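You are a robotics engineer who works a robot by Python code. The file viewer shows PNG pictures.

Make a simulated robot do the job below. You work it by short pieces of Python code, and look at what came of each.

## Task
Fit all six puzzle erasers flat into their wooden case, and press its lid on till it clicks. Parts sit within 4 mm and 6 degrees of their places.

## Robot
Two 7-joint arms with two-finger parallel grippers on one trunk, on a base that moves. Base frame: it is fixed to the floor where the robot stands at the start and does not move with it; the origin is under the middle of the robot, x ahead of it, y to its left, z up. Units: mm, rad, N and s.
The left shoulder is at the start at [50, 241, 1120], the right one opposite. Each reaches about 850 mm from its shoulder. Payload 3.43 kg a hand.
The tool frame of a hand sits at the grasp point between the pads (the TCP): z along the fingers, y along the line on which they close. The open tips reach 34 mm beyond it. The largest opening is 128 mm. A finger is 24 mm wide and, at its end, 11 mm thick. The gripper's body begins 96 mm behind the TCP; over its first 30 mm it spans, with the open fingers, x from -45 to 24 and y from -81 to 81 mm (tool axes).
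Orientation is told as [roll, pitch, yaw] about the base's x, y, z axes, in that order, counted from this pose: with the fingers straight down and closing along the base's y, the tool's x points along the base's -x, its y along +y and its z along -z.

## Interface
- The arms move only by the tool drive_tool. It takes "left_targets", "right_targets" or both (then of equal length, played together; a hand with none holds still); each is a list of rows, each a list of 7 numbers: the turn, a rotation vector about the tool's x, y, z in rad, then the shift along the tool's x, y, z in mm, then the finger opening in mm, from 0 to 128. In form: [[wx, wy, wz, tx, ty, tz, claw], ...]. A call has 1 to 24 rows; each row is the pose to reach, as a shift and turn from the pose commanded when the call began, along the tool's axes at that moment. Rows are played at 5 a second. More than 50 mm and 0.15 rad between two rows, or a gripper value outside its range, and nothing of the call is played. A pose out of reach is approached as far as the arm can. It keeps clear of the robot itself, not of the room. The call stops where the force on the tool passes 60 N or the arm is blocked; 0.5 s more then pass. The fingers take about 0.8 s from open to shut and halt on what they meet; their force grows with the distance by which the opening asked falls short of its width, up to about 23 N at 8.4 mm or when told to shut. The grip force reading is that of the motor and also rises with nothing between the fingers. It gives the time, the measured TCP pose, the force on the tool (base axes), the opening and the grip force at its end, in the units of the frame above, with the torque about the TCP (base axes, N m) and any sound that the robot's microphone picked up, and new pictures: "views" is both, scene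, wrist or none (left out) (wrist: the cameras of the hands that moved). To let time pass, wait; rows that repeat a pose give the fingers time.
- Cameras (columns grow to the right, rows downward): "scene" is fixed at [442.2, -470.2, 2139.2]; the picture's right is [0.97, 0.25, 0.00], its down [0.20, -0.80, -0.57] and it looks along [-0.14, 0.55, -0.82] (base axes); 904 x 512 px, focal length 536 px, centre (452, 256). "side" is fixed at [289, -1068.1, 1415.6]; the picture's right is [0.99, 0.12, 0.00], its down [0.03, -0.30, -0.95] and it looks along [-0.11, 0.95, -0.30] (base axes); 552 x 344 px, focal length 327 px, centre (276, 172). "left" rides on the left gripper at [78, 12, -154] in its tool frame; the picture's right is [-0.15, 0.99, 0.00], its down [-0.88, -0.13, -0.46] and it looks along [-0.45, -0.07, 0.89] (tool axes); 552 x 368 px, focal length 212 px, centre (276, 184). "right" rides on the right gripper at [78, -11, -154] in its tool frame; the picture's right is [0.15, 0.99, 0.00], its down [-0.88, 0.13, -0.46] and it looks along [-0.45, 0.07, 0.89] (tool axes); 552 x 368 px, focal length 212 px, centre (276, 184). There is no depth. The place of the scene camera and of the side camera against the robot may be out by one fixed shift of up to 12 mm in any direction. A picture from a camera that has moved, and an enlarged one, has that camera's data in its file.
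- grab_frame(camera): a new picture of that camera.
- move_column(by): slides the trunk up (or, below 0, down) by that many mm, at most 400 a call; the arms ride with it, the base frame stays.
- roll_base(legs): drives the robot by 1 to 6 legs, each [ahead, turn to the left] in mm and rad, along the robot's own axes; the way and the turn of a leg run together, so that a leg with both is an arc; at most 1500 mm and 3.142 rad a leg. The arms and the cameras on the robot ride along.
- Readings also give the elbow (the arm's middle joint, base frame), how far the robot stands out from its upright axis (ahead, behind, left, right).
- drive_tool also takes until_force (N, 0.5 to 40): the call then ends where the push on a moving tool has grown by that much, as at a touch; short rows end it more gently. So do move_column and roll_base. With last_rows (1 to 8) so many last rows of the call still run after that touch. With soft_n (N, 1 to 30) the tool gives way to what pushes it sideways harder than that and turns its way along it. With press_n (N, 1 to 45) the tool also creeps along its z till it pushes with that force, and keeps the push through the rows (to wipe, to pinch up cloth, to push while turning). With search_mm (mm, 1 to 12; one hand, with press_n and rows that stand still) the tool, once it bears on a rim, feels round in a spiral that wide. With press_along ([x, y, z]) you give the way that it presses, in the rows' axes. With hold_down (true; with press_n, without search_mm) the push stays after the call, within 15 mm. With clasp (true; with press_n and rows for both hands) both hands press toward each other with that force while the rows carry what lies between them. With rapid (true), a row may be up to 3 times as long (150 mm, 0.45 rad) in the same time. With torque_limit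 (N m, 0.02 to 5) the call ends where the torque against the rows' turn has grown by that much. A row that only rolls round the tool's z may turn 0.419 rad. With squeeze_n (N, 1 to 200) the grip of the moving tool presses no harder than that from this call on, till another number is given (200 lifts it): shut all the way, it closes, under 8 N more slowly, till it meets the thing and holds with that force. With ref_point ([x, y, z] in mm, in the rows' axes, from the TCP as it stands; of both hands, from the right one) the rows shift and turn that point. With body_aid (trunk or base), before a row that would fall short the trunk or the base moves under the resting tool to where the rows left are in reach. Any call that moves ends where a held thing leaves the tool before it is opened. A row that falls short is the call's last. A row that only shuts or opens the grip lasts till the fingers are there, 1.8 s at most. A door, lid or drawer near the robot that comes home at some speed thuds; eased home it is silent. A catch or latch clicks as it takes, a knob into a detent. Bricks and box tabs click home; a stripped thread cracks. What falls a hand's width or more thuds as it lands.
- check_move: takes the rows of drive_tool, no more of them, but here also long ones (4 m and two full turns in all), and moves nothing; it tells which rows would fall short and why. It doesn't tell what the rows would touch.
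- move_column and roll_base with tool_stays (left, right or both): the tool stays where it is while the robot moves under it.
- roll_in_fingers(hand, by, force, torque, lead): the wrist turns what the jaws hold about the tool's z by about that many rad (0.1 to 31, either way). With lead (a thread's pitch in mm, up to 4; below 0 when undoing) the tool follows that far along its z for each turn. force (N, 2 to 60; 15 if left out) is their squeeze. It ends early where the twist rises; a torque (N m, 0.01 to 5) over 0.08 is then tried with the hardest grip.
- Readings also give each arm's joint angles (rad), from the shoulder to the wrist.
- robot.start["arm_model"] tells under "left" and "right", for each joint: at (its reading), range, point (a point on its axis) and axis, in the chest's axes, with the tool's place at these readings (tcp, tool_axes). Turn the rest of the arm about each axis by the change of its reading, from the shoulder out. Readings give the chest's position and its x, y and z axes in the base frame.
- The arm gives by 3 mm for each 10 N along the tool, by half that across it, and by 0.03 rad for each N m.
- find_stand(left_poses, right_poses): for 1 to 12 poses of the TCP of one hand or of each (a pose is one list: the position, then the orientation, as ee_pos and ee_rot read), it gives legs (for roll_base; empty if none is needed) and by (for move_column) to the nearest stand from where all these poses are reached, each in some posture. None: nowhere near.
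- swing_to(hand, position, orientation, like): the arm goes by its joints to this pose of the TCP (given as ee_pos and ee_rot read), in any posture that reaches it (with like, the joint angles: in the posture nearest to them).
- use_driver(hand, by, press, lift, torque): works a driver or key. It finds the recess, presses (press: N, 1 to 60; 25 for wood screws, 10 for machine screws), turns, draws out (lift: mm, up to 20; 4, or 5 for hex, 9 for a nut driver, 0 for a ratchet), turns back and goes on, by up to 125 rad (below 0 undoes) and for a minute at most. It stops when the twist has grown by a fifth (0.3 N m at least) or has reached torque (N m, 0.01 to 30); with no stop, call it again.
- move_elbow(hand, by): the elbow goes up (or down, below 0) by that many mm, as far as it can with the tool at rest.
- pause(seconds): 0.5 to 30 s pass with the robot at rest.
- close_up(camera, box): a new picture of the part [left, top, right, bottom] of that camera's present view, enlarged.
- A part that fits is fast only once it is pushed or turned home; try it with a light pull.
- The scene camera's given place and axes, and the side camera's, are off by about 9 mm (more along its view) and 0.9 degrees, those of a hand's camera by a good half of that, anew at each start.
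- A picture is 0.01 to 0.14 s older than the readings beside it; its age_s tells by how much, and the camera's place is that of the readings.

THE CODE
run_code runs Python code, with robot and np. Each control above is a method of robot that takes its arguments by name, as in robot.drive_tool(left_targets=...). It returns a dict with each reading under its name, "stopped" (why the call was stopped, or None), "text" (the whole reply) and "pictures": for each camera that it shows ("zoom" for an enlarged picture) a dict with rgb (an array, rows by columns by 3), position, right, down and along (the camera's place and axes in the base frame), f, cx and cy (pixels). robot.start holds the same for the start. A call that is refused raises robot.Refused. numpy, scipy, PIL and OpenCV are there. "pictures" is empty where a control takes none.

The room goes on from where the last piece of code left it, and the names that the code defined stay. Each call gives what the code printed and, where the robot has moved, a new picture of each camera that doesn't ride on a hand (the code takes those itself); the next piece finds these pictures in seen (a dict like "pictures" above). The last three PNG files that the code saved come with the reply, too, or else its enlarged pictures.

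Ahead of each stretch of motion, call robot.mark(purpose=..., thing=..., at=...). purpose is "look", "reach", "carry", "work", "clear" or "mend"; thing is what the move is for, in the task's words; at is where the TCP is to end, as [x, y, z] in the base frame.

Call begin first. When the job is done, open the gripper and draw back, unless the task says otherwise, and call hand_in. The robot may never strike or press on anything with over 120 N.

Request:
begin()

```text
The code runs in /workdir/runs/start0.
time_s: 0.0
left_ee_pos: [289.8, 404.8, 1113.5]
left_ee_rot: [0.0, 0.0, 0.0]
left_ft_force: [0.7, 0.1, -0.2]
left_torque: [-0.01, 0.02, -0.01]
left_opening: 128.1
left_grasp_force: 0.1
left_joint angles: [0.356, 2.238, 0.005, 1.972, 2.311, -1.67, 0.318]
left_elbow: [1.4, 483.8, 1303.8]
right_ee_pos: [371.3, 26.3, 1097.8]
right_ee_rot: [0.002, 0.0, -0.002]
right_ft_force: [-0.7, 0.6, 0.1]
right_torque: [-0.02, -0.01, 0.0]
right_opening: 128.0
right_grasp_force: 0.0
right_joint angles: [1.93, 0.108, -1.292, 1.52, -1.211, 1.885, -1.62]
right_elbow: [338.0, -254.4, 1234.1]
trunk travel left (down, up): [-291.0, 110.0]
robot x, y, heading: [-1.7, 1.1, -0.004]
stands out: [417.0, 280.0, 556.0, 316.0]
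chest position: [-1.0, -0.2, 1119.2]
chest axes: [[1.0, 0.0, 0.0], [0.0, 1.0, 0.0], [0.0, 0.0, 1.0]]
at 0 s; pictures: scene, side
```

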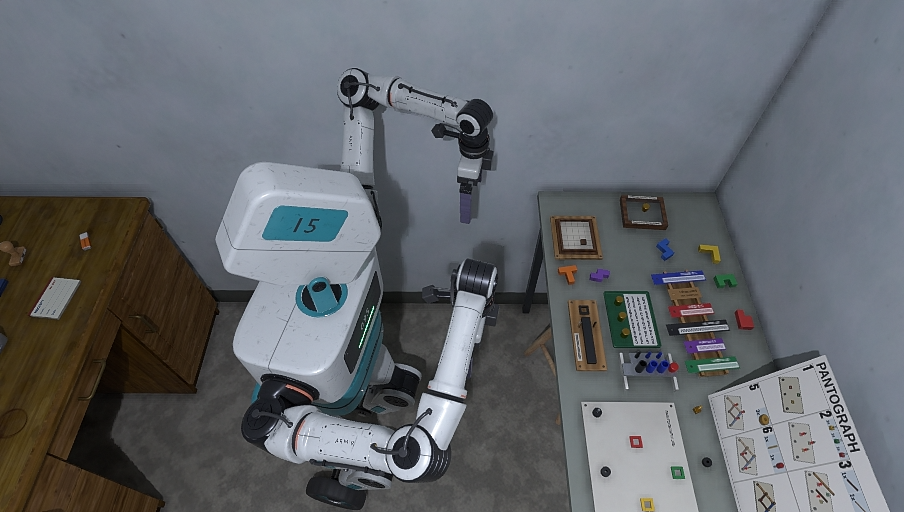

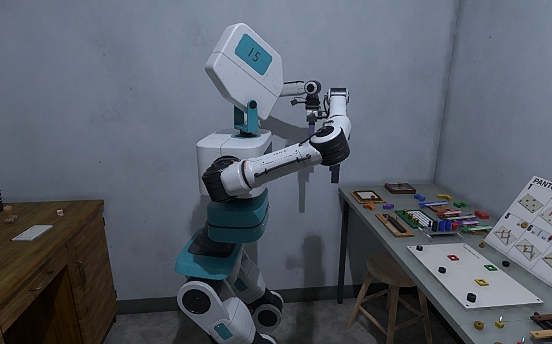

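```python
from PIL import Image
print(robot.start.keys())
print(robot.start['text'])
print(robot.start['arm_model'])
def sv(p,name,scale=1):
    im=Image.fromarray(np.asarray(p['rgb']).astype(np.uint8))
    if scale!=1: im=im.resize((int(im.width*scale),int(im.height*scale)),Image.LANCZOS)
    im.save(name)
r=robot.close_up(camera='scene',box=[530,180,770,350]); z1=r['pictures']['zoom']; sv(z1,'a.png'); print({k:v for k,v in z1.items() if k!='rgb'}, z1['rgb'].shape)
r=robot.close_up(camera='scene',box=[540,200,630,290]); z2=r['pictures']['zoom']; sv(z2,'b.png')
r=robot.close_up(camera='side',box=[335,165,500,245]); z3=r['pictures']['zoom']; sv(z3,'c.png')
```

```text
dict_keys(['stopped', 'text', 'time_s', 'left_ee_pos', 'left_ee_rot', 'left_ft_force', 'left_torque', 'left_opening', 'left_grasp_force', 'left_joint angles', 'left_elbow', 'right_ee_pos', 'right_ee_rot', 'right_ft_force', 'right_torque', 'right_opening', 'right_grasp_force', 'right_joint angles', 'right_elbow', 'trunk travel left (down, up)', 'robot x, y, heading', 'stands out', 'chest position', 'chest axes', 'pictures', 'arm_model'])
time_s: 0.0
left_ee_pos: [289.8, 404.8, 1113.5]
left_ee_rot: [0.0, 0.0, 0.0]
left_ft_force: [0.7, 0.1, -0.2]
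left_torque: [-0.01, 0.02, -0.01]
left_opening: 128.1
left_grasp_force: 0.1
left_joint angles: [0.356, 2.238, 0.005, 1.972, 2.311, -1.67, 0.318]
left_elbow: [1.4, 483.8, 1303.8]
right_ee_pos: [371.3, 26.3, 1097.8]
right_ee_rot: [0.002, 0.0, -0.002]
right_ft_force: [-0.7, 0.6, 0.1]
right_torque: [-0.02, -0.01, 0.0]
right_opening: 128.0
right_grasp_force: 0.0
right_joint angles: [1.93, 0.108, -1.292, 1.52, -1.211, 1.885, -1.62]
right_elbow: [338.0, -254.4, 1234.1]
trunk travel left (down, up): [-291.0, 110.0]
robot x, y, heading: [-1.7, 1.1, -0.004]
stands out: [417.0, 280.0, 556.0, 316.0]
chest position: [-1.0, -0.2, 1119.2]
chest axes: [[1.0, 0.0, 0.0], [0.0, 1.0, 0.0], [0.0, 0.0, 1.0]]
{'left': {'at': [0.35692, 2.23699, 0.00524, 1.9724, 2.31116, -1.66976, 0.31765], 'range': [[-1.15192, 2.96706], [-0.40143, 2.56563], [-2.56563, 2.56563], [0.03491, 2.51327], [-2.86234, 2.86234], [-2.00713, 2.00713], [-3.00197, 3.00197]], 'point': [[50.0, 176.8, 0.0], [50.0, 241.2, 0.0], [29.9, 314.3, 53.8], [1.8, 484.8, 186.6], [95.9, 469.5, 209.5], [288.8, 406.2, 229.6], [288.8, 406.1, 174.6]], 'axis': [[0.0, -1.0, 0.0], [0.937, 0.0, 0.3493], [0.2159, -0.7862, -0.579], [0.2796, 0.6179, -0.7348], [-0.9455, 0.3103, -0.0988], [-0.3119, -0.9501, 0.0004], [0.0001, 0.0003, 1.0]], 'slides': [False, False, False, False, False, False, False], 'tcp': [288.7, 406.1, -6.4], 'tool_axes': [[-1.0, -0.0005, 0.0001], [-0.0005, 1.0, -0.0003], [-0.0001, -0.0003, -1.0]]}, 'right': {'at': [1.92964, 0.10873, -1.29189, 1.52088, -1.21213, 1.88565, -1.61984], 'range': [[-1.15192, 2.96706], [-0.40143, 2.56563], [-2.56563, 2.56563], [0.03491, 2.51327], [-2.86234, 2.86234], [-2.00713, 2.00713], [-3.00197, 3.00197]], 'point': [[50.0, -176.7, 0.0], [50.0, -241.1, 0.0], [136.6, -251.2, 32.5], [338.6, -255.7, 114.1], [361.7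, -167.7, 150.7], [371.4, 25.9, 214.2], [371.4, 26.0, 159.2]], 'axis': [[0.0, -1.0, 0.0], [0.3512, 0.0, -0.9363], [0.9308, -0.1086, 0.3491], [-0.3656, -0.2736, 0.8897], [0.0474, 0.9491, 0.3114], [-0.9987, 0.05, -0.0004], [0.0005, 0.0018, -1.0]], 'slides': [False, False, False, False, False, False, False], 'tcp': [371.5, 26.3, -21.8], 'tool_axes': [[-1.0, 0.0009, -0.0005], [0.0009, 1.0, 0.0018], [0.0005, 0.0018, -1.0]]}}
{'position': array([ 442.2, -470.2, 2139.2]), 'right': array([0.9692, 0.2461, 0.    ]), 'down': array([ 0.2028, -0.7987, -0.5666]), 'along': array([-0.1394,  0.5491, -0.824 ]), 'f': 1615.4, 'cx': -144.3, 'cy': 228.9, 'age_s': 0.085} (512, 904, 3)
at 0 s; pictures: a.png, b.png, c.png
```

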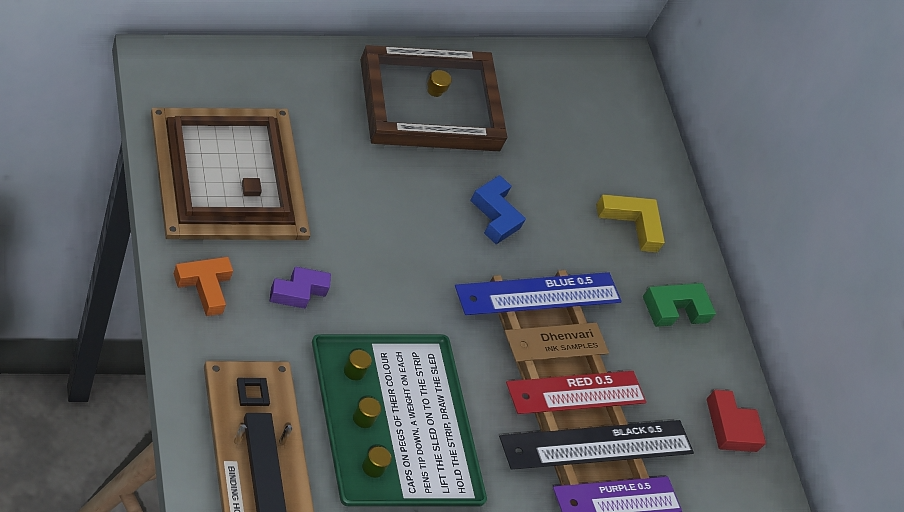

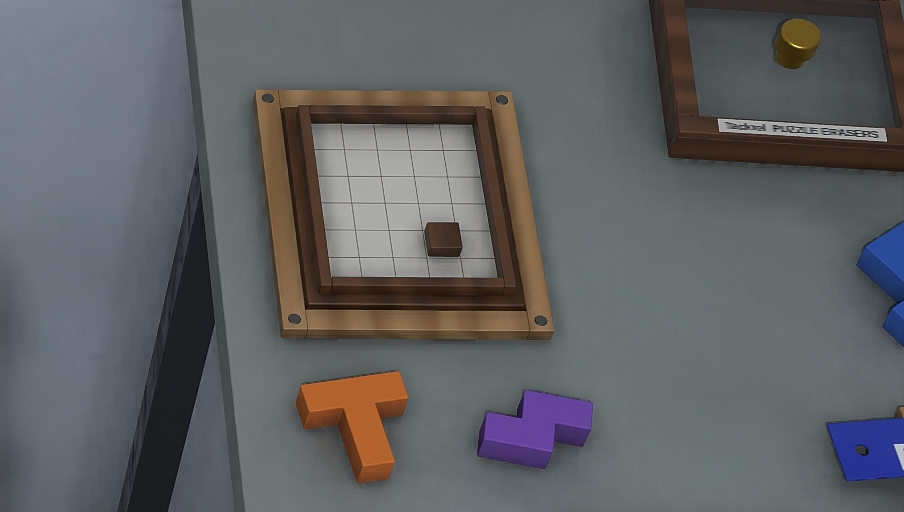

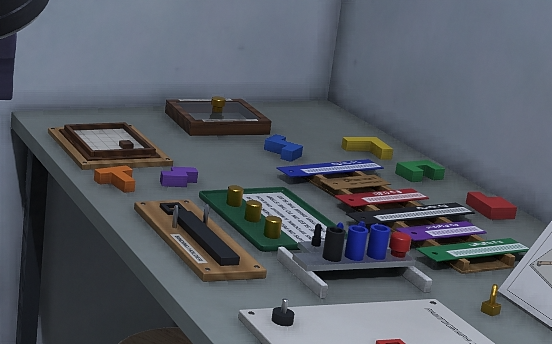

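```python
def cu(cam,box):
    return robot.close_up(camera=cam,box=box)['pictures']['zoom']
zA=cu('scene',[540,210,630,261]); sv(zA,'a.png')
zB=cu('scene',[640,228,748,289]); sv(zB,'b.png')
zC=cu('scene',[670,270,780,332]); sv(zC,'c.png')
for z in (zA,zB,zC): print({k:v for k,v in z.items() if k!='rgb'})
```

```text
{'position': array([ 442.2, -470.2, 2139.2]), 'right': array([0.9692, 0.2461, 0.    ]), 'down': array([ 0.2028, -0.7987, -0.5666]), 'along': array([-0.1394,  0.5491, -0.824 ]), 'f': 5384.8, 'cx': -883.2, 'cy': 461.8, 'age_s': 0.085}
{'position': array([ 442.2, -470.2, 2139.2]), 'right': array([0.9692, 0.2461, 0.    ]), 'down': array([ 0.2028, -0.7987, -0.5666]), 'along': array([-0.1394,  0.5491, -0.824 ]), 'f': 4489.7, 'cx': -1573.6, 'cy': 235.1, 'age_s': 0.085}
{'position': array([ 442.2, -470.2, 2139.2]), 'right': array([0.9692, 0.2461, 0.    ]), 'down': array([ 0.2028, -0.7987, -0.5666]), 'along': array([-0.1394,  0.5491, -0.824 ]), 'f': 4408.1, 'cx': -1791.6, 'cy': -113.8, 'age_s': 0.085}
at 0 s; pictures: a.png, b.png, c.png
```

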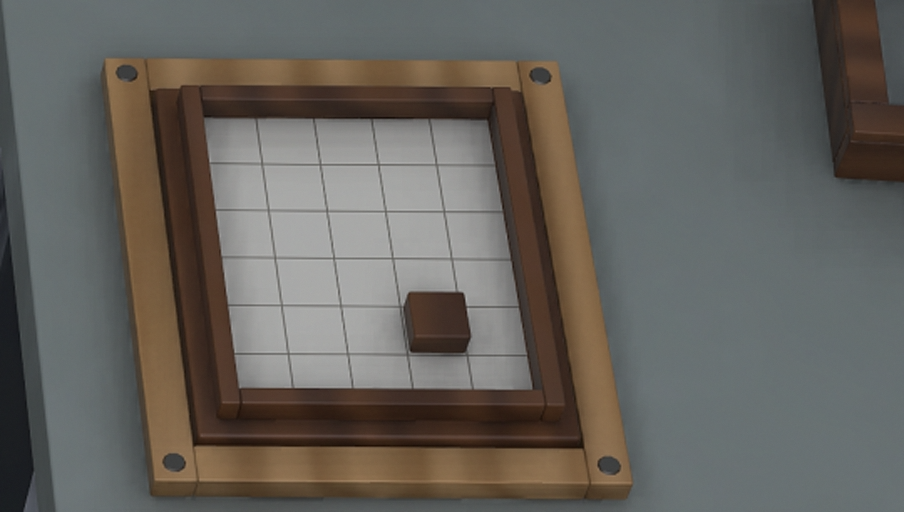

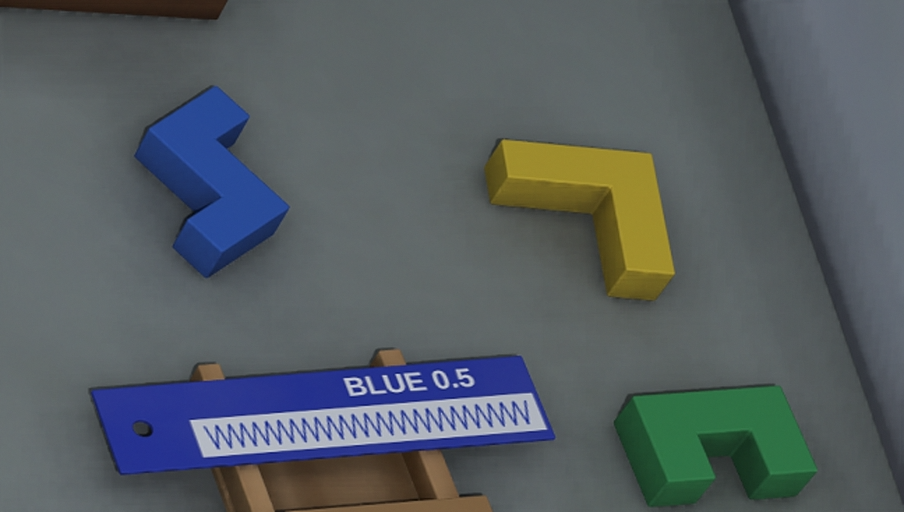

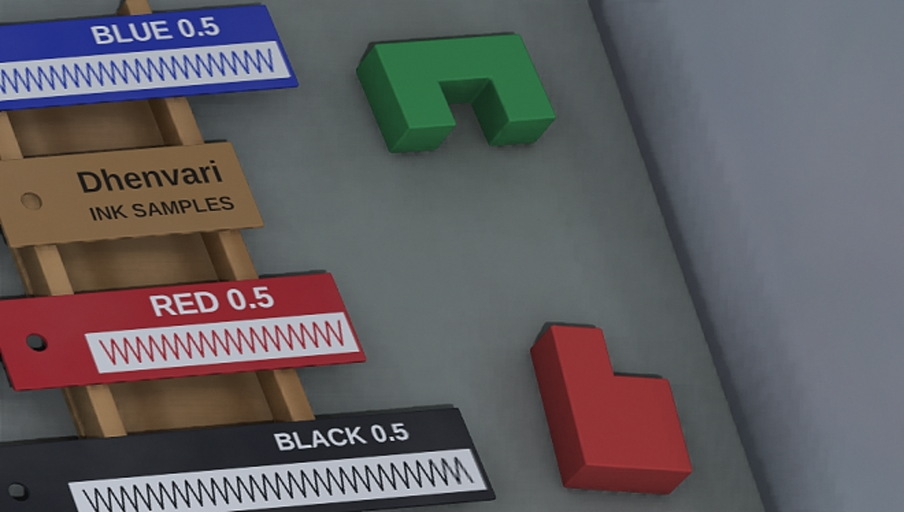

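```python
zD=cu('scene',[600,186,690,237]); sv(zD,'a.png')
zE=cu('side',[345,178,425,228]); sv(zE,'b.png',2)
zF=cu('side',[410,182,500,238]); sv(zF,'c.png',2)
zG=cu('scene',[540,250,630,301])
for z in (zD,zE,zF,zG): print({k:v for k,v in z.items() if k!='rgb'},z['rgb'].shape)
```

```text
{'position': array([ 442.2, -470.2, 2139.2]), 'right': array([0.9692, 0.2461, 0.    ]), 'down': array([ 0.2028, -0.7987, -0.5666]), 'along': array([-0.1394,  0.5491, -0.824 ]), 'f': 5384.8, 'cx': -1485.6, 'cy': 702.7, 'age_s': 0.085} (512, 904, 3)
{'position': array([  289. , -1068.1,  1415.6]), 'right': array([0.9933, 0.1157, 0.    ]), 'down': array([ 0.0347, -0.2982, -0.9539]), 'along': array([-0.1104,  0.9475, -0.3003]), 'f': 2247.8, 'cx': -473.9, 'cy': -41.3, 'age_s': 0.11} (344, 552, 3)
{'position': array([  289. , -1068.1,  1415.6]), 'right': array([0.9933, 0.1157, 0.    ]), 'down': array([ 0.0347, -0.2982, -0.9539]), 'along': array([-0.1104,  0.9475, -0.3003]), 'f': 2003.9, 'cx': -821.9, 'cy': -61.1, 'age_s': 0.11} (344, 552, 3)
{'position': array([ 442.2, -470.2, 2139.2]), 'right': array([0.9692, 0.2461, 0.    ]), 'down': array([ 0.2028, -0.7987, -0.5666]), 'along': array([-0.1394,  0.5491, -0.824 ]), 'f': 5384.8, 'cx': -883.2, 'cy': 60.2, 'age_s': 0.085} (512, 904, 3)
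at 0 s; pictures: a.png, b.png, c.png
```

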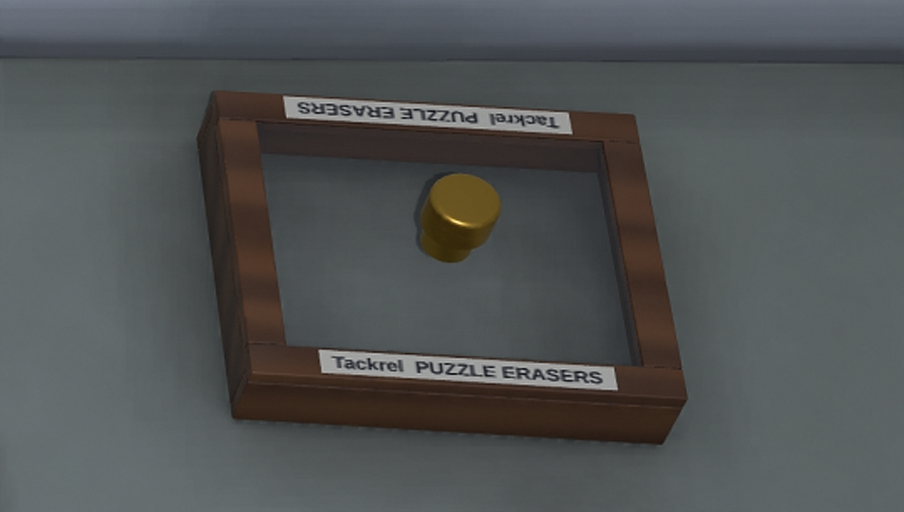

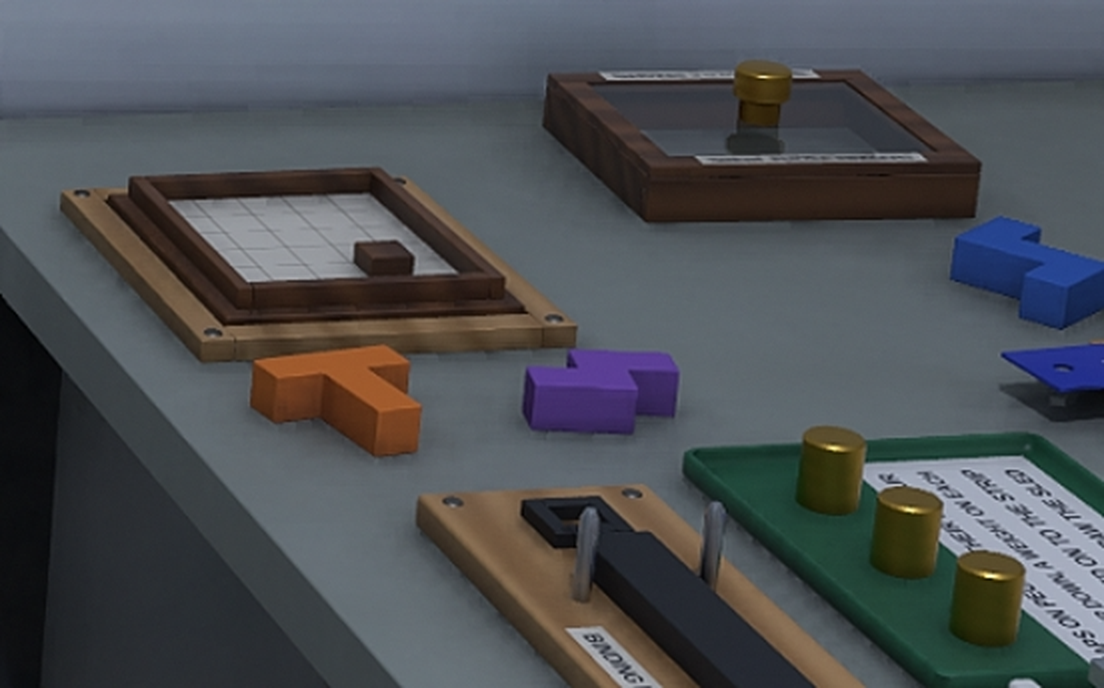

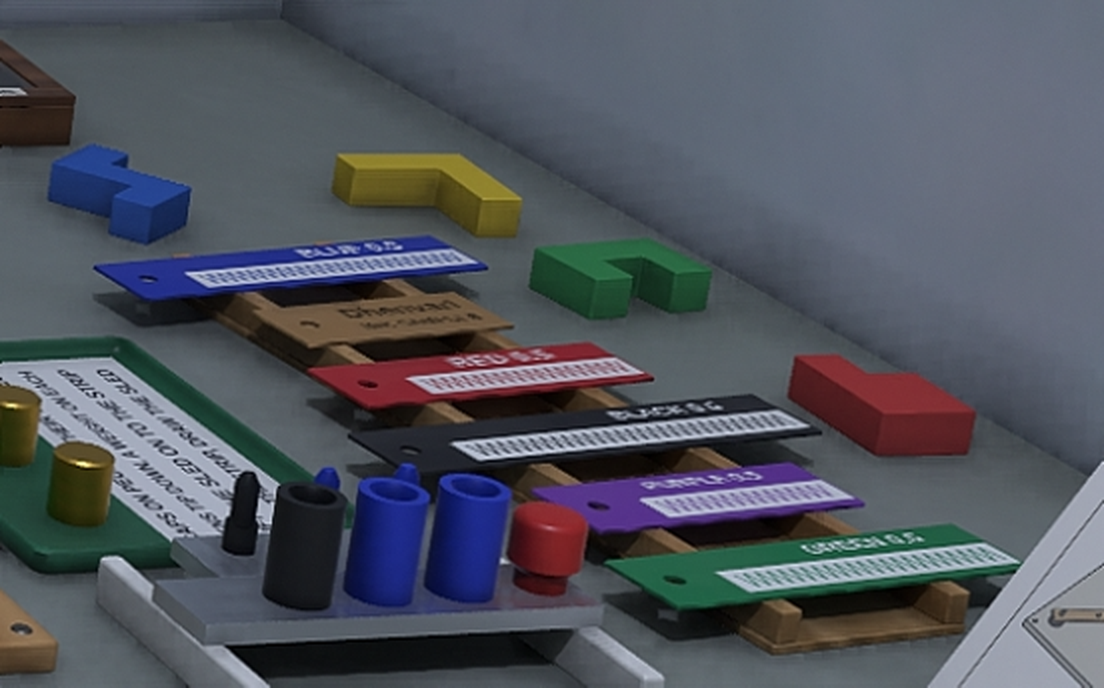

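```python
def ray(p,u,v):
    d=np.array(p['along'])+np.array(p['right'])*(u-p['cx'])/p['f']+np.array(p['down'])*(v-p['cy'])/p['f']
    return np.array(p['position'],float),d/np.linalg.norm(d)
def tri(*obs):
    A=np.zeros((3,3));b=np.zeros(3);R=[]
    for p,u,v in obs:
        o,d=ray(p,u,v);M=np.eye(3)-np.outer(d,d);A+=M;b+=M@o;R.append((o,M))
    x=np.linalg.solve(A,b)
    return x.round(1),[round(float(np.linalg.norm(M@(x-o))),1) for o,M in R]
def onz(p,u,v,z):
    o,d=ray(p,u,v);return o+d*(z-o[2])/d[2]
def proj(p,X):
    X=np.atleast_2d(np.array(X,float))-p['position']
    zz=X@p['along']
    return np.stack([p['cx']+p['f']*(X@p['right'])/zz,p['cy']+p['f']*(X@p['down'])/zz],-1)
np.set_printoptions(suppress=True,precision=3,linewidth=150)
print('screws')
for a,b in [((126,73),(82,192)),((540,76),(400,181)),((174,462),(212,333)),((609,466),(553,318))]:
    print(tri((zA,*a),(zE,b[0]/2,b[1]/2)))
print('rim')
for a,b in [((181,86),(130,178)),((510,88),(383,168)),((219,403),(237,285)),((565,405),(505,274))]:
    print(tri((zA,*a),(zE,b[0]/2,b[1]/2)))
print('lid')
for a,b in [((213,91),(548,73)),((636,114),(860,69)),((248,374),(645,168)),((686,398),(981,163)),((465,200),(763,68)),((233,418),(644,221)),((663,443),(975,217))]:
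    print(tri((zD,*a),(zE,b[0]/2,b[1]/2)))
print('yellow')
for a,b in [((501,140),(336,154)),((652,154),(463,153)),((674,273),(521,198)),((625,270),(481,199)),((655,300),(516,235))]:
    print(tri((zB,*a),(zF,b[0]/2,b[1]/2)))
print('red')
for a,b in [((550,324),(795,356)),((692,471),(975,410)),((584,465),(882,413)),((670,494),(968,453))]:
    print(tri((zC,*a),(zF,b[0]/2,b[1]/2)))
sv(zG,'a.png')
for c in ['left','right']:
    p=robot.grab_frame(camera=c)['pictures'][c]; sv(p,c+'.png',1.5)
```

```text
screws
(array([498.5, 675.5, 762.8]), [8.0, 8.0])
(array([629.9, 709.5, 760.3]), [8.0, 8.0])
(array([532.9, 524.6, 765. ]), [6.0, 6.0])
(array([663.3, 557.4, 763.6]), [5.5, 5.5])
rim
(array([516. , 665.9, 773.1]), [7.8, 7.8])
(array([619.4, 692.1, 772. ]), [7.9, 7.9])
(array([542.8, 540.3, 778.5]), [6.3, 6.3])
(array([646.1, 567.2, 776.7]), [5.7, 5.7])
lid
(array([708.3, 818.9, 771.9]), [8.5, 8.5])
(array([845.5, 845.8, 769.6]), [7.7, 7.7])
(array([725.5, 699.7, 773.3]), [6.2, 6.2])
(array([863. , 725.6, 771.7]), [6.6, 6.6])
(array([785.5, 771.9, 793.4]), [7.1, 7.1])
(array([727. , 699.6, 750.5]), [6.6, 6.6])
(array([863.3, 725.3, 748.3]), [6.7, 6.7])
yellow
(array([961.6, 677.1, 766.8]), [5.6, 5.6])
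(array([1016.9,  683.9,  767.1]), [6.1, 6.1])
(array([1022.1,  629.9,  767.6]), [4.9, 4.9])
(array([1004.7,  626.8,  767.5]), [5.0, 5.0])
(array([1022.1,  628.9,  750.9]), [5.1, 5.1])
red
(array([1060.9,  462.2,  770.6]), [3.8, 3.8])
(array([1103.9,  413.1,  772.7]), [2.9, 2.9])
(array([1068. ,  406.3,  772.6]), [2.9, 2.9])
(array([1104.6,  413.3,  754.9]), [3.0, 3.0])
at 0 s; pictures: a.png, left.png, right.png
```

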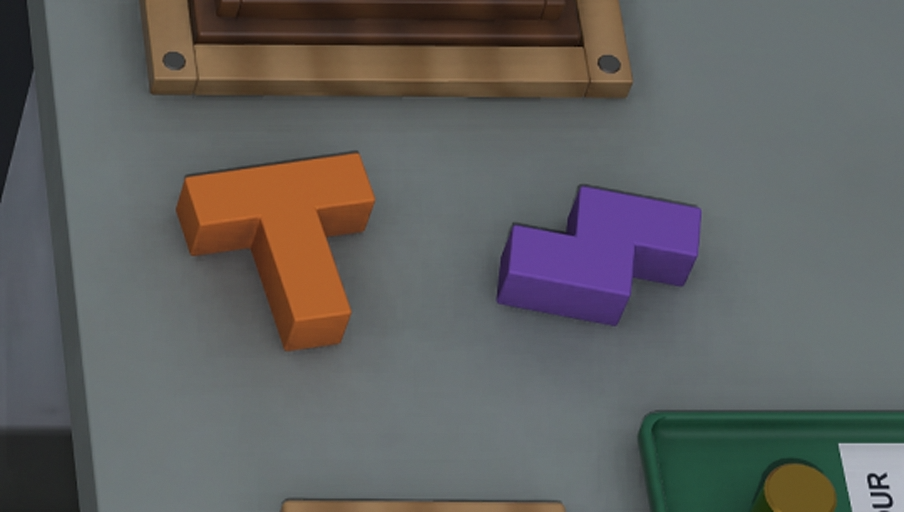

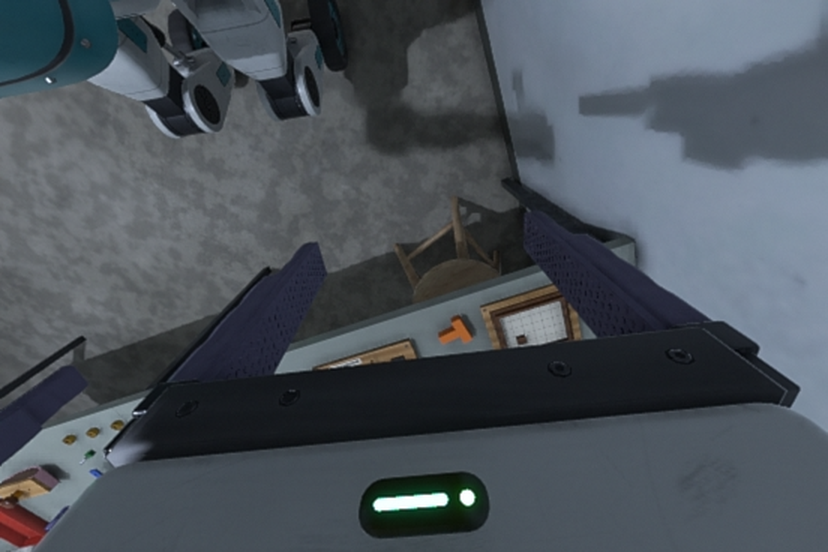

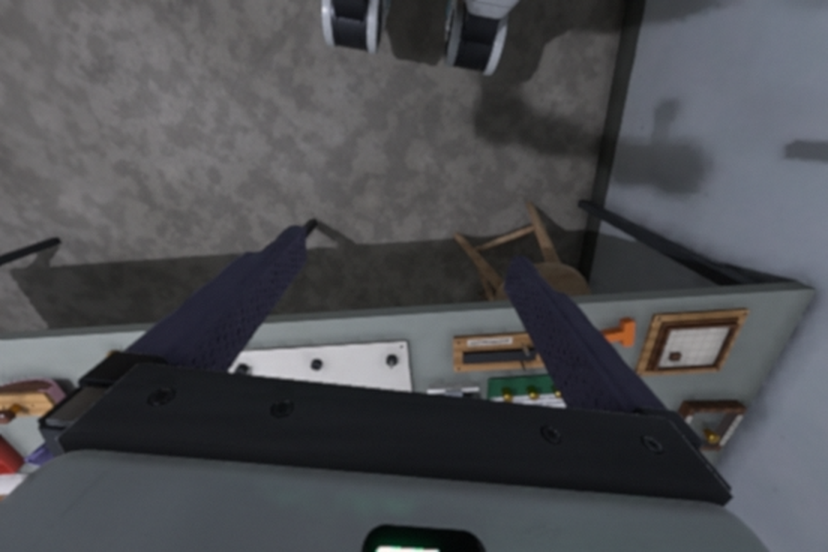

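```python
S0=robot.start['pictures']['scene']; D0=robot.start['pictures']['side']
th=np.arctan2(0.2461,0.9692)
A_=np.array([np.cos(th),np.sin(th),0]);B_=np.array([-np.sin(th),np.cos(th),0])
def ab(X): return np.array([X@A_,X@B_,X[2]]).round(1)
for n,(u,v) in dict(tl=(537.5,191.5),tr=(716,192),bl=(569,490),r=(772,355)).items():
    X=onz(S0,u,v,750);print(n,X.round(),ab(X))
for n,(u,v) in dict(wallfloor=(440,303),wf2=(230,301),leg=(527,312),stool1=(526,352),stool2=(557,424),wheelL=(420,385),wheelR=(365,497)).items():
    X=onz(S0,u,v,0);print(n,X.round(),ab(X))
pix={'T':(zG,[(186,177),(358,152),(374,200),(317,210),(350,313),(293,321),(260,218),(200,226)]),
'S':(zG,[(581,185),(701,207),(697,257),(634,246),(630,295),(508,273),(513,224),(577,235)]),
'Z':(zB,[(215,86),(249,116),(217,139),(289,207),(223,251),(188,217),(222,196),(149,128)]),
'V':(zB,[(501,140),(652,154),(674,273),(625,270),(610,187),(507,177)]),
'U':(zC,[(374,43),(519,33),(555,118),(509,122),(490,78),(440,81),(455,124),(408,127)]),
'P':(zC,[(550,324),(600,328),(615,375),(668,379),(692,471),(584,465)])}
poly={}
for k,(p,l) in pix.items():
    P=np.array([onz(p,u,v,768) for u,v in l]);poly[k]=P
    d=np.roll(P,-1,0)-P
    print(k,P.mean(0).round(),ab(P.mean(0)),np.linalg.norm(d,axis=1).round(1),np.degrees(np.arctan2(d[:,1],d[:,0])).round(1))
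# grid
g=np.array([onz(zA,u,v,760) for u,v in [(262,164),(436,166),(469,354),(289,353)]]);d=np.roll(g,-1,0)-g;print(g,np.linalg.norm(d,axis=1),np.degrees(np.arctan2(d[:,1],d[:,0])))
g=np.array([onz(zA,u,v,772) for u,v in [(202,100),(495,103),(542,390),(238,388)]]);d=np.roll(g,-1,0)-g;print(g,np.linalg.norm(d,axis=1),np.degrees(np.arctan2(d[:,1],d[:,0])))
# cells (i along a (picture right), j along b (picture up))
shapes={'T':[(0,2),(1,2),(2,2),(1,1),(1,0)],'S':[(0,0),(1,0),(1,1),(2,1)],'Z':[(1,2),(2,2),(1,1),(1,0),(0,0)],
'V':[(0,2),(1,2),(2,2),(2,1),(2,0)],'U':[(0,0),(0,1),(1,1),(2,1),(2,0)],'P':[(0,0),(1,0),(0,1),(1,1),(0,2)]}
def norm(c):
    m=min(c); return tuple(sorted((x-m[0],y-m[1]) for x,y in c))
def solve(flip=False):
    ors={}
    for k,c in shapes.items():
        o={}
        for fl in ([0,1] if flip else [0]):
            cc=[(-x,y) for x,y in c] if fl else c
            for r in range(4):
                o.setdefault(norm(cc),(fl,r)); cc=[(-y,x) for x,y in cc]
        ors[k]=o
    sols=[]
    def rec(free,left,acc):
        if not left: sols.append(dict(acc));return
        m=min(free)
        for k in left:
            for c,fr in ors[k].items():
                cells={(x+m[0],y+m[1]) for x,y in c}
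                if cells<=free: rec(free-cells,left-{k},acc+[(k,(fr,cells))])
    rec({(i,j) for i in range(5) for j in range(6)}-{(3,1)},set(shapes),[])
    return sols
sols=solve()
for s in sols:
    G=[['#']*5 for _ in range(6)]
    for k,(fr,c) in s.items():
        for i,j in c:G[5-j][i]=k
    print('\n'.join(' '.join(r) for r in G),{k:v[0] for k,v in s.items()});print()
print(len(solve(True)))
```

```text
tl [425. 788. 750.] [605.9 658.7 750. ]
tr [1018.  936.  750.] [1216.8  656.5  750. ]
bl [ 650. -140.  750.] [ 595.8 -296.1  750. ]
r [1155.  350.  750.] [1205.4   55.4  750. ]
wallfloor [ 91. 689.   0.] [258.2 645.8   0. ]
wf2 [-843.  463.    0.] [-702.9  656.3    0. ]
leg [484. 741.   0.] [651.6 599.3   0. ]
stool1 [513. 547.   0.] [631.8 404.1   0. ]
stool2 [685. 271.   0.] [731.1  94.3   0. ]
wheelL [111. 292.   0.] [180. 256.   0.]
wheelR [  35. -172.    0.] [  -8.7 -175.3    0. ]
T [570. 472. 768.] [668.6 317.  768. ] [54.3 17.7 18.1 37.1 17.6 37.1 18.7 17.9] [  23.9  -67.4 -154.2  -67.6 -156.6  112.7 -156.9  111.5]
S [662. 490. 768.] [762.5 312.2 768. ] [36.1 18.4 18.8 17.9 36.3 18.  19.2 18.5] [   1.5  -88.9 -177.8  -88.6 -178.2   91.1    2.4   91.8]
Z [853. 639. 768.] [984.3 409.1 768. ] [17.1 18.  36.9 35.2 18.  17.6 37.4 35.3] [ -41.3 -129.3  -43.4 -131.4  136.2   47.   137.4   48.1]
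V [989. 658. 768.] [1120.9  394.2  768. ] [55.4 54.3 17.7 37.7 37.5 17.2] [   7.5  -83.2 -170.1   97.  -172.7   96.8]
U [1034.  559.  768.] [1139.8  287.4  768. ] [54.9 36.8 17.3 18.9 18.7 18.4 17.5 36.3] [  18.8  -72.3 -160.1  108.4 -161.8  -75.2 -161.6  107.9]
P [1080.  444.  768.] [1156.2  164.2  768. ] [17.2 18.7 18.2 36.  36.7 55.7] [   8.9  -77.3    9.3  -80.6 -169.4   99.2]
[[538.779 653.131 760.   ]
 [593.362 666.15  760.   ]
 [611.779 593.723 760.   ]
 [556.746 580.149 760.   ]] [56.114 74.732 56.682 75.161] [  13.415  -75.733 -166.145  103.83 ]
[[515.78  664.642 772.   ]
 [607.65  686.698 772.   ]
 [633.797 576.218 772.   ]
 [542.069 553.713 772.   ]] [ 94.481 113.532  94.448 114.002] [  13.5    -76.685 -166.215  103.333]
U U U P P
U Z U P P
T Z Z Z P
T T T Z V
T S S # V
S S V V V {'S': (0, 0), 'T': (0, 1), 'U': (0, 0), 'Z': (0, 1), 'V': (0, 3), 'P': (0, 2)}

1
at 0 s; pictures: none, as the robot has not moved
```

```python
zH=cu('side',[160,170,440,344]); sv(zH,'a.png',2)
zI=cu('scene',[230,240,710,512]); sv(zI,'b.png')
zJ=cu('side',[240,70,430,190]); sv(zJ,'c.png',2)
def P_(a,b,z): return A_*a+B_*b+np.array([0,0,z])
def pose(a,b,z,yaw): return [*map(float,P_(a,b,z)),0,0,float(np.radians(yaw)+th)]
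allp=[pose(668,317,796,9),pose(762,312,796,-12),pose(984,409,796,33),pose(1115,405,796,-7),pose(1121,287,796,4),pose(1145,164,796,-5),pose(715,455,810,0),pose(951,555,815,0)]
print(robot.find_stand(left_poses=allp)['text'])
print(robot.find_stand(right_poses=allp)['text'])
print(robot.find_stand(left_poses=allp[2:])['text'])
print(robot.find_stand(right_poses=allp[2:7])['text'])
print(robot.find_stand(right_poses=allp[5:7])['text'])
```

```text
legs: None
by: None
legs: [[0.0, 0.541], [437.3, 0.0], [0.0, 1.03]]
by: -200.0
legs: [[0.0, 0.541], [437.3, 0.0], [0.0, -1.588]]
by: -200.0
legs: [[0.0, 0.541], [437.3, 0.0], [0.0, 1.03]]
by: -200.0
legs: [[0.0, 0.541], [437.3, 0.0], [0.0, 1.03]]
by: -200.0
at 0 s; pictures: scene, side, a.png, b.png, c.png
```

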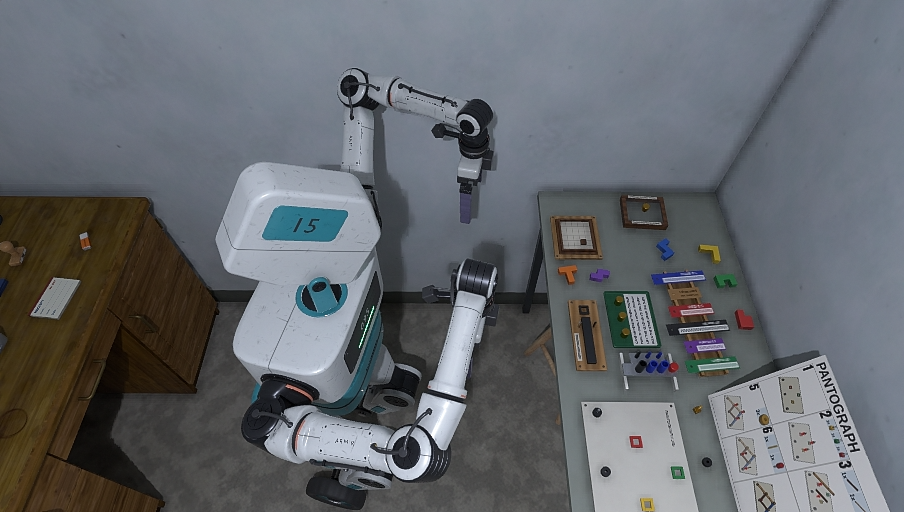

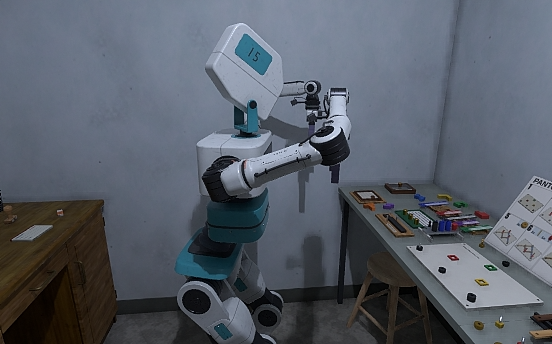

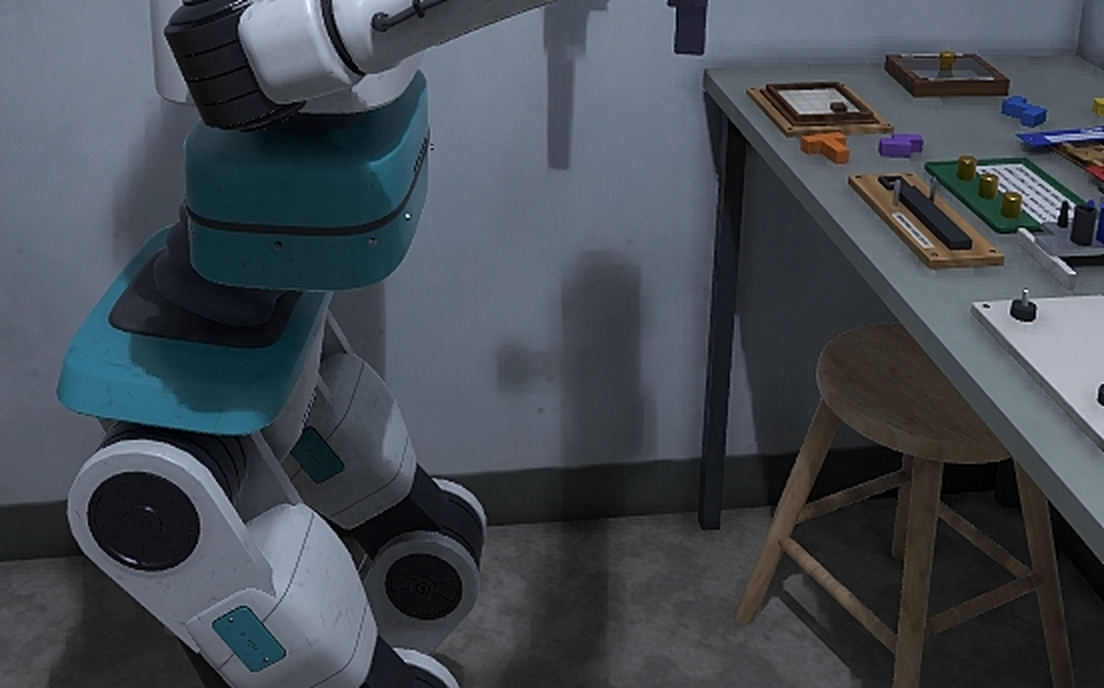

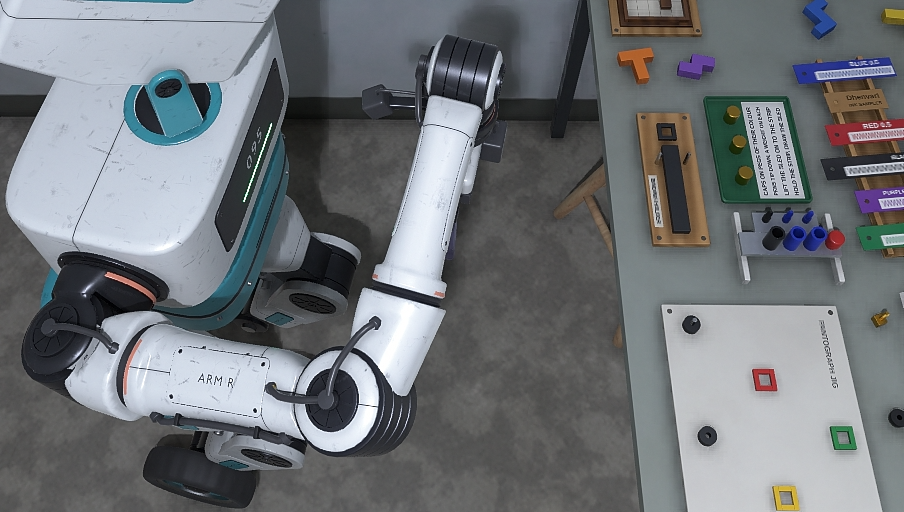

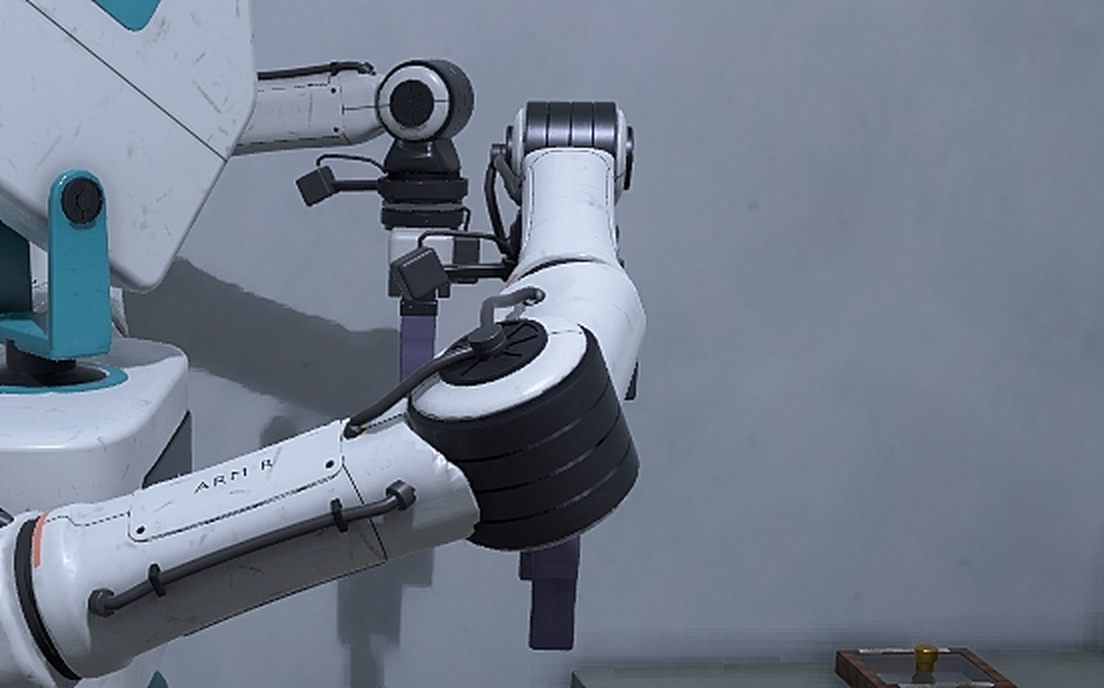

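```python
zK=cu('right',[200,0,440,200]); sv(zK,'a.png',2)
zL=cu('left',[60,0,360,200]); sv(zL,'b.png',2)
zM=cu('scene',[290,440,417,512]); sv(zM,'c.png')
for z in (0,100,200): print(z,onz(zI,143,467,z),onz(zI,257,495,z),onz(zI,200,470,z),onz(zI,205,503,z))
for z in (200,250,300): print('knee',z,onz(zI,361,255,z),onz(zI,303,462,z))
print(ab(onz(zI,556,216,0)),ab(onz(zI,618,344,0)))
```

```text
0 [-189.481 -197.193    0.   ] [  46.529 -190.031    0.   ] [ -77.985 -174.609    0.   ] [ -46.702 -228.501    0.   ]
100 [-159.952 -209.955  100.   ] [  65.025 -203.128  100.   ] [ -53.668 -188.427  100.   ] [ -23.848 -239.8    100.   ]
200 [-130.423 -222.717  200.   ] [  83.521 -216.225  200.   ] [ -29.351 -202.245  200.   ] [  -0.993 -251.098  200.   ]
knee 200 [138.039 258.947 200.   ] [ 145.536 -143.955  200.   ]
knee 250 [145.882 240.147 250.   ] [ 153.185 -152.367  250.   ]
knee 300 [153.724 221.347 300.   ] [ 160.834 -160.779  300.   ]
[627.6 391.3   0. ] [736.4  99.2   0. ]
at 0 s; pictures: a.png, b.png, c.png
```

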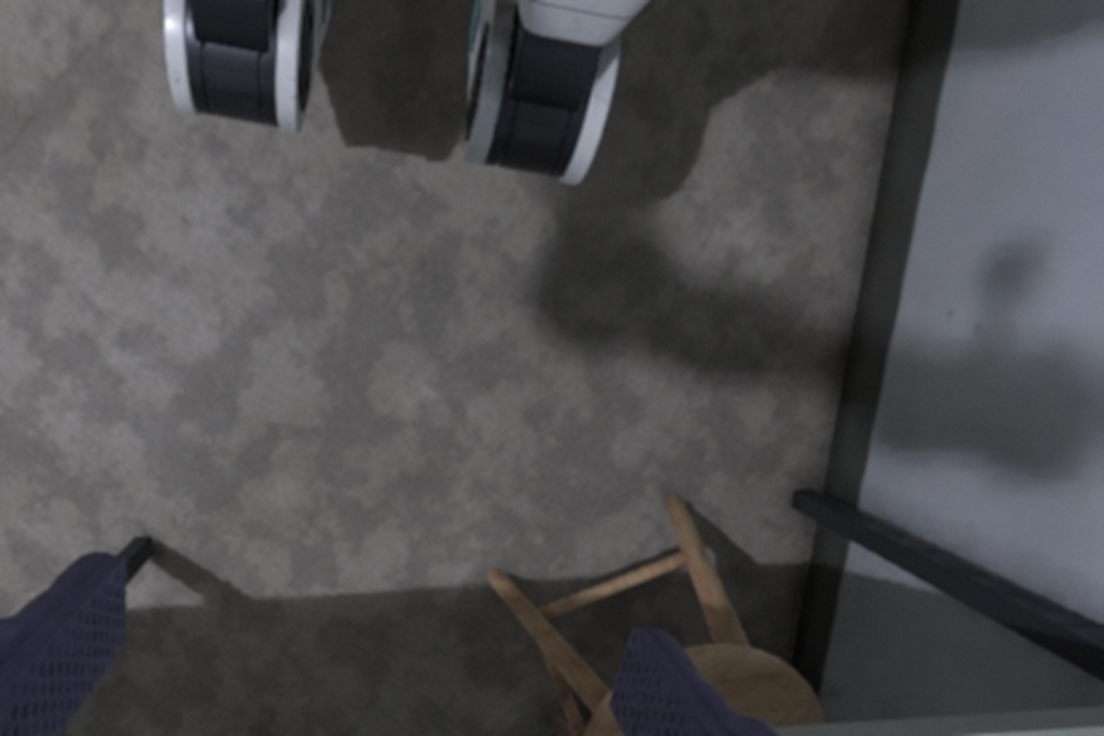

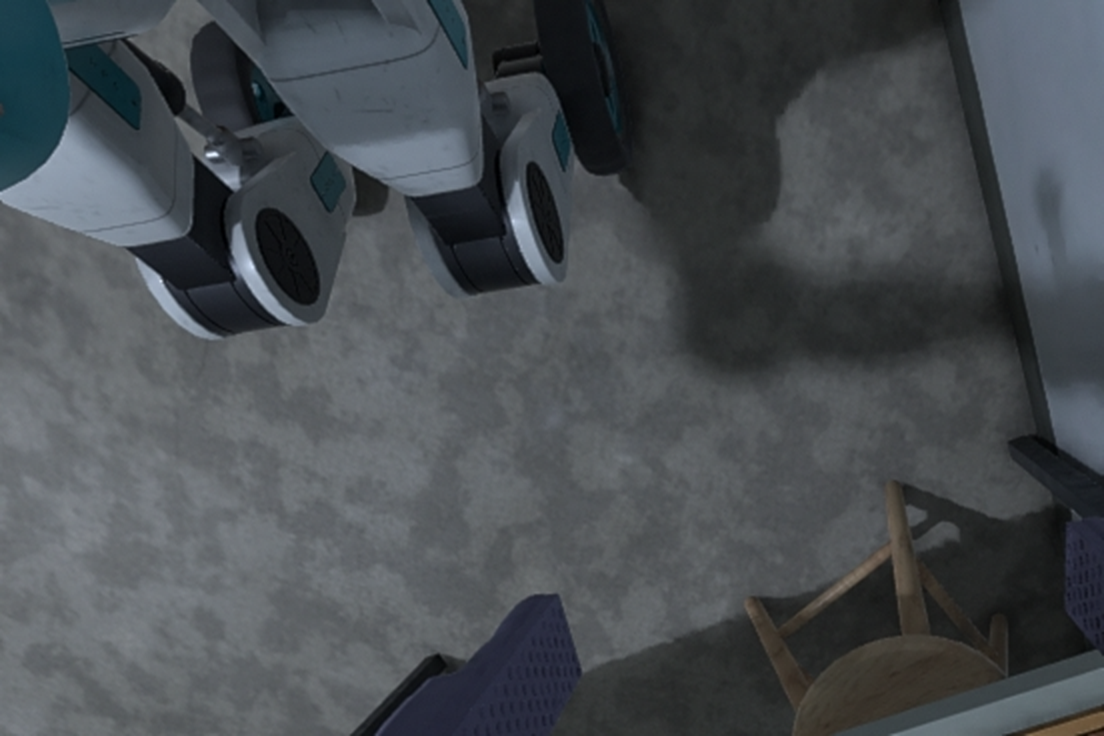

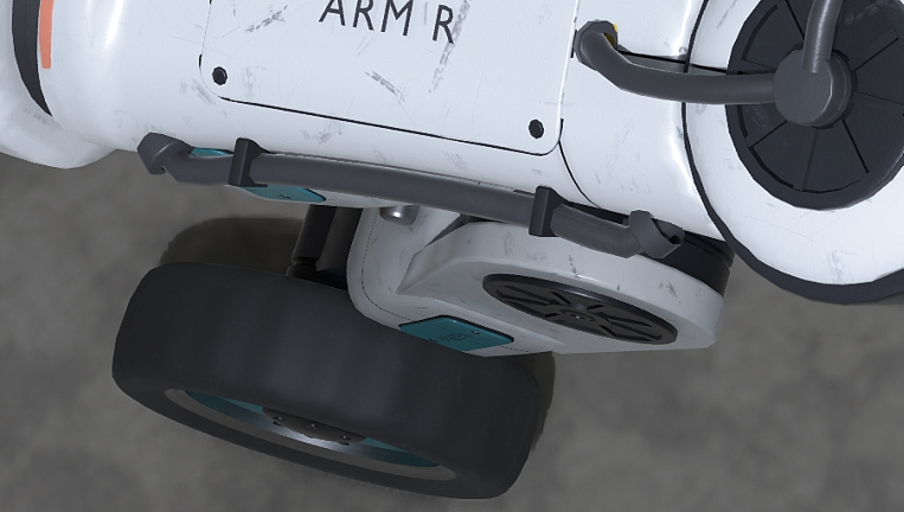

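```python
from scipy.spatial.transform import Rotation as Rot
from scipy.optimize import least_squares
AM=robot.start['arm_model']
def fk(side,q):
    m=AM[side];R=np.eye(3);t=np.zeros(3);pts=[]
    for i in range(7):
        p=np.array(m['point'][i]);a=np.array(m['axis'][i]);a=a/np.linalg.norm(a)
        pts.append(R@p+t)
        Ri=Rot.from_rotvec(a*(q[i]-m['at'][i])).as_matrix()
        t=R@(p-Ri@p)+t;R=R@Ri
    return R@np.array(m['tcp'])+t,R@np.array(m['tool_axes']).T,np.array(pts)
R0=np.diag([-1.,1,-1])
def Rz(a): return Rot.from_euler('z',a).as_matrix()
rg=np.array(AM['right']['range'])
for j4 in (0.035,0.3,0.6,1,2.2,2.4,2.513):
    q=np.array(AM['right']['at']);q[3]=j4;p=fk('right',q)[2];print(j4,np.linalg.norm(p[5]-p[1]))
def ik(p,R,q0,side='right'):
    def f(q):
        t,Rr,_=fk(side,q)
        return np.r_[(t-p),300*Rot.from_matrix(Rr@R.T).as_rotvec(),0.5*((q-rg.mean(1))/(np.ptp(rg,axis=1)/2))**3]
    s=least_squares(f,np.clip(q0,rg[:,0]+.01,rg[:,1]-.01),bounds=(rg[:,0],rg[:,1]),max_nfev=80)
    return s.x,np.linalg.norm(s.fun[:6])
tests=dict(T=(668,317,796,9),S=(762,312,796,-12),Z=(984,409,796,33),V=(1115,410,796,-7),U=(1121,287,796,4),P=(1145,164,796,-5),c0=(715,455,810,0),c90=(700,455,810,89),cm90=(750,430,810,-90),cm180=(750,480,810,-180),lid=(951,555,815,-3))
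def teststand(a,b,h,z=1120):
    c=P_(a,b,z);Rh=Rz(np.radians(h)+th);q=np.array(AM['right']['at'])
    for k,(pa,pb,pz,ph) in tests.items():
        p=Rh.T@(P_(pa,pb,pz)-c);R=Rh.T@Rz(np.radians(ph)+th)@R0
        q0=np.array([1.2,1.0,-1.0,1.5,-1.0,1.5,np.clip(np.radians(-80-ph),-2.8,2.8)])
        q,e=ik(p,R,q0);pts=fk('right',q)[2]
        print(k,round(e,1),q.round(2),'margin',np.minimum(q-rg[:,0],rg[:,1]-q).min().round(2),'elbow',ab(Rh@pts[3]+c).round(),round(np.linalg.norm(pts[5]-pts[1])))
teststand(400,100,78)
print('sign',ab(tri((S0,824,355),(D0,527,175))[0]))
print('stool',ab(onz(zK,495/2,575/2,0)),ab(onz(zK,675/2,498/2,0)),ab(onz(zL,752/2,602/2,0)),ab(onz(zL,894/2,484/2,0)),'legs',ab(onz(zK,143/2,540/2,0)))
```

```text
0.035 610.637397934313
0.3 609.1470868046719
0.6 594.5852413335608
1 554.504273762111
2.2 312.39651284413446
2.4 258.40871379123786
2.513 226.73742273783017
T 0.0 [ 1.29  1.09 -1.68  2.48 -1.94  1.46 -0.52] margin 0.03 elbow [ 939.  193. 1074.] 236
S 0.0 [ 0.95  1.43 -1.3   2.4  -1.88  1.4  -0.58] margin 0.11 elbow [ 955.   88. 1088.] 258
Z 0.0 [ 1.2   1.36 -1.4   1.53 -1.64  1.37 -2.18] margin 0.63 elbow [ 955.  116. 1092.] 467
V 0.0 [ 1.3   1.19 -1.47  0.87 -1.55  1.39 -1.98] margin 0.62 elbow [ 948.  166. 1086.] 570
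U 0.0 [ 0.29  1.58 -0.6   1.25 -1.46  1.28 -2.19] margin 0.73 elbow [ 953.   52. 1116.] 518
P 0.0 [ 0.66  1.84 -1.31  1.29 -1.14  1.05 -2.32] margin 0.68 elbow [ 936.    1. 1174.] 511
c0 0.0 [ 1.47  0.94 -1.7   1.97 -1.71  1.41 -0.73] margin 0.54 elbow [ 921.  242. 1098.] 370
c90 0.0 [ 1.5   0.9  -1.73  1.98 -1.7   1.39 -2.24] margin 0.53 elbow [ 915.  253. 1102.] 368
cm90 0.0 [ 1.42  1.08 -1.64  2.03 -1.73  1.42  0.75] margin 0.48 elbow [ 938.  201. 1094.] 355
cm180 0.0 [ 1.45  0.95 -1.66  1.84 -1.69  1.41  2.26] margin 0.59 elbow [ 922.  239. 1095.] 402
lid 0.0 [ 1.46  0.87 -1.62  1.01 -1.56  1.42 -1.59] margin 0.59 elbow [ 910.  260. 1096.] 553
sign [1130.1  -65.1 1032.9]
stool [753.1  73.7   0. ] [652.2 367.8   0. ] [740.8  91.5   0. ] [642.9 387.    0. ] legs [ 632.3 -501.9    0. ]
at 0 s; pictures: none, as the robot has not moved
```

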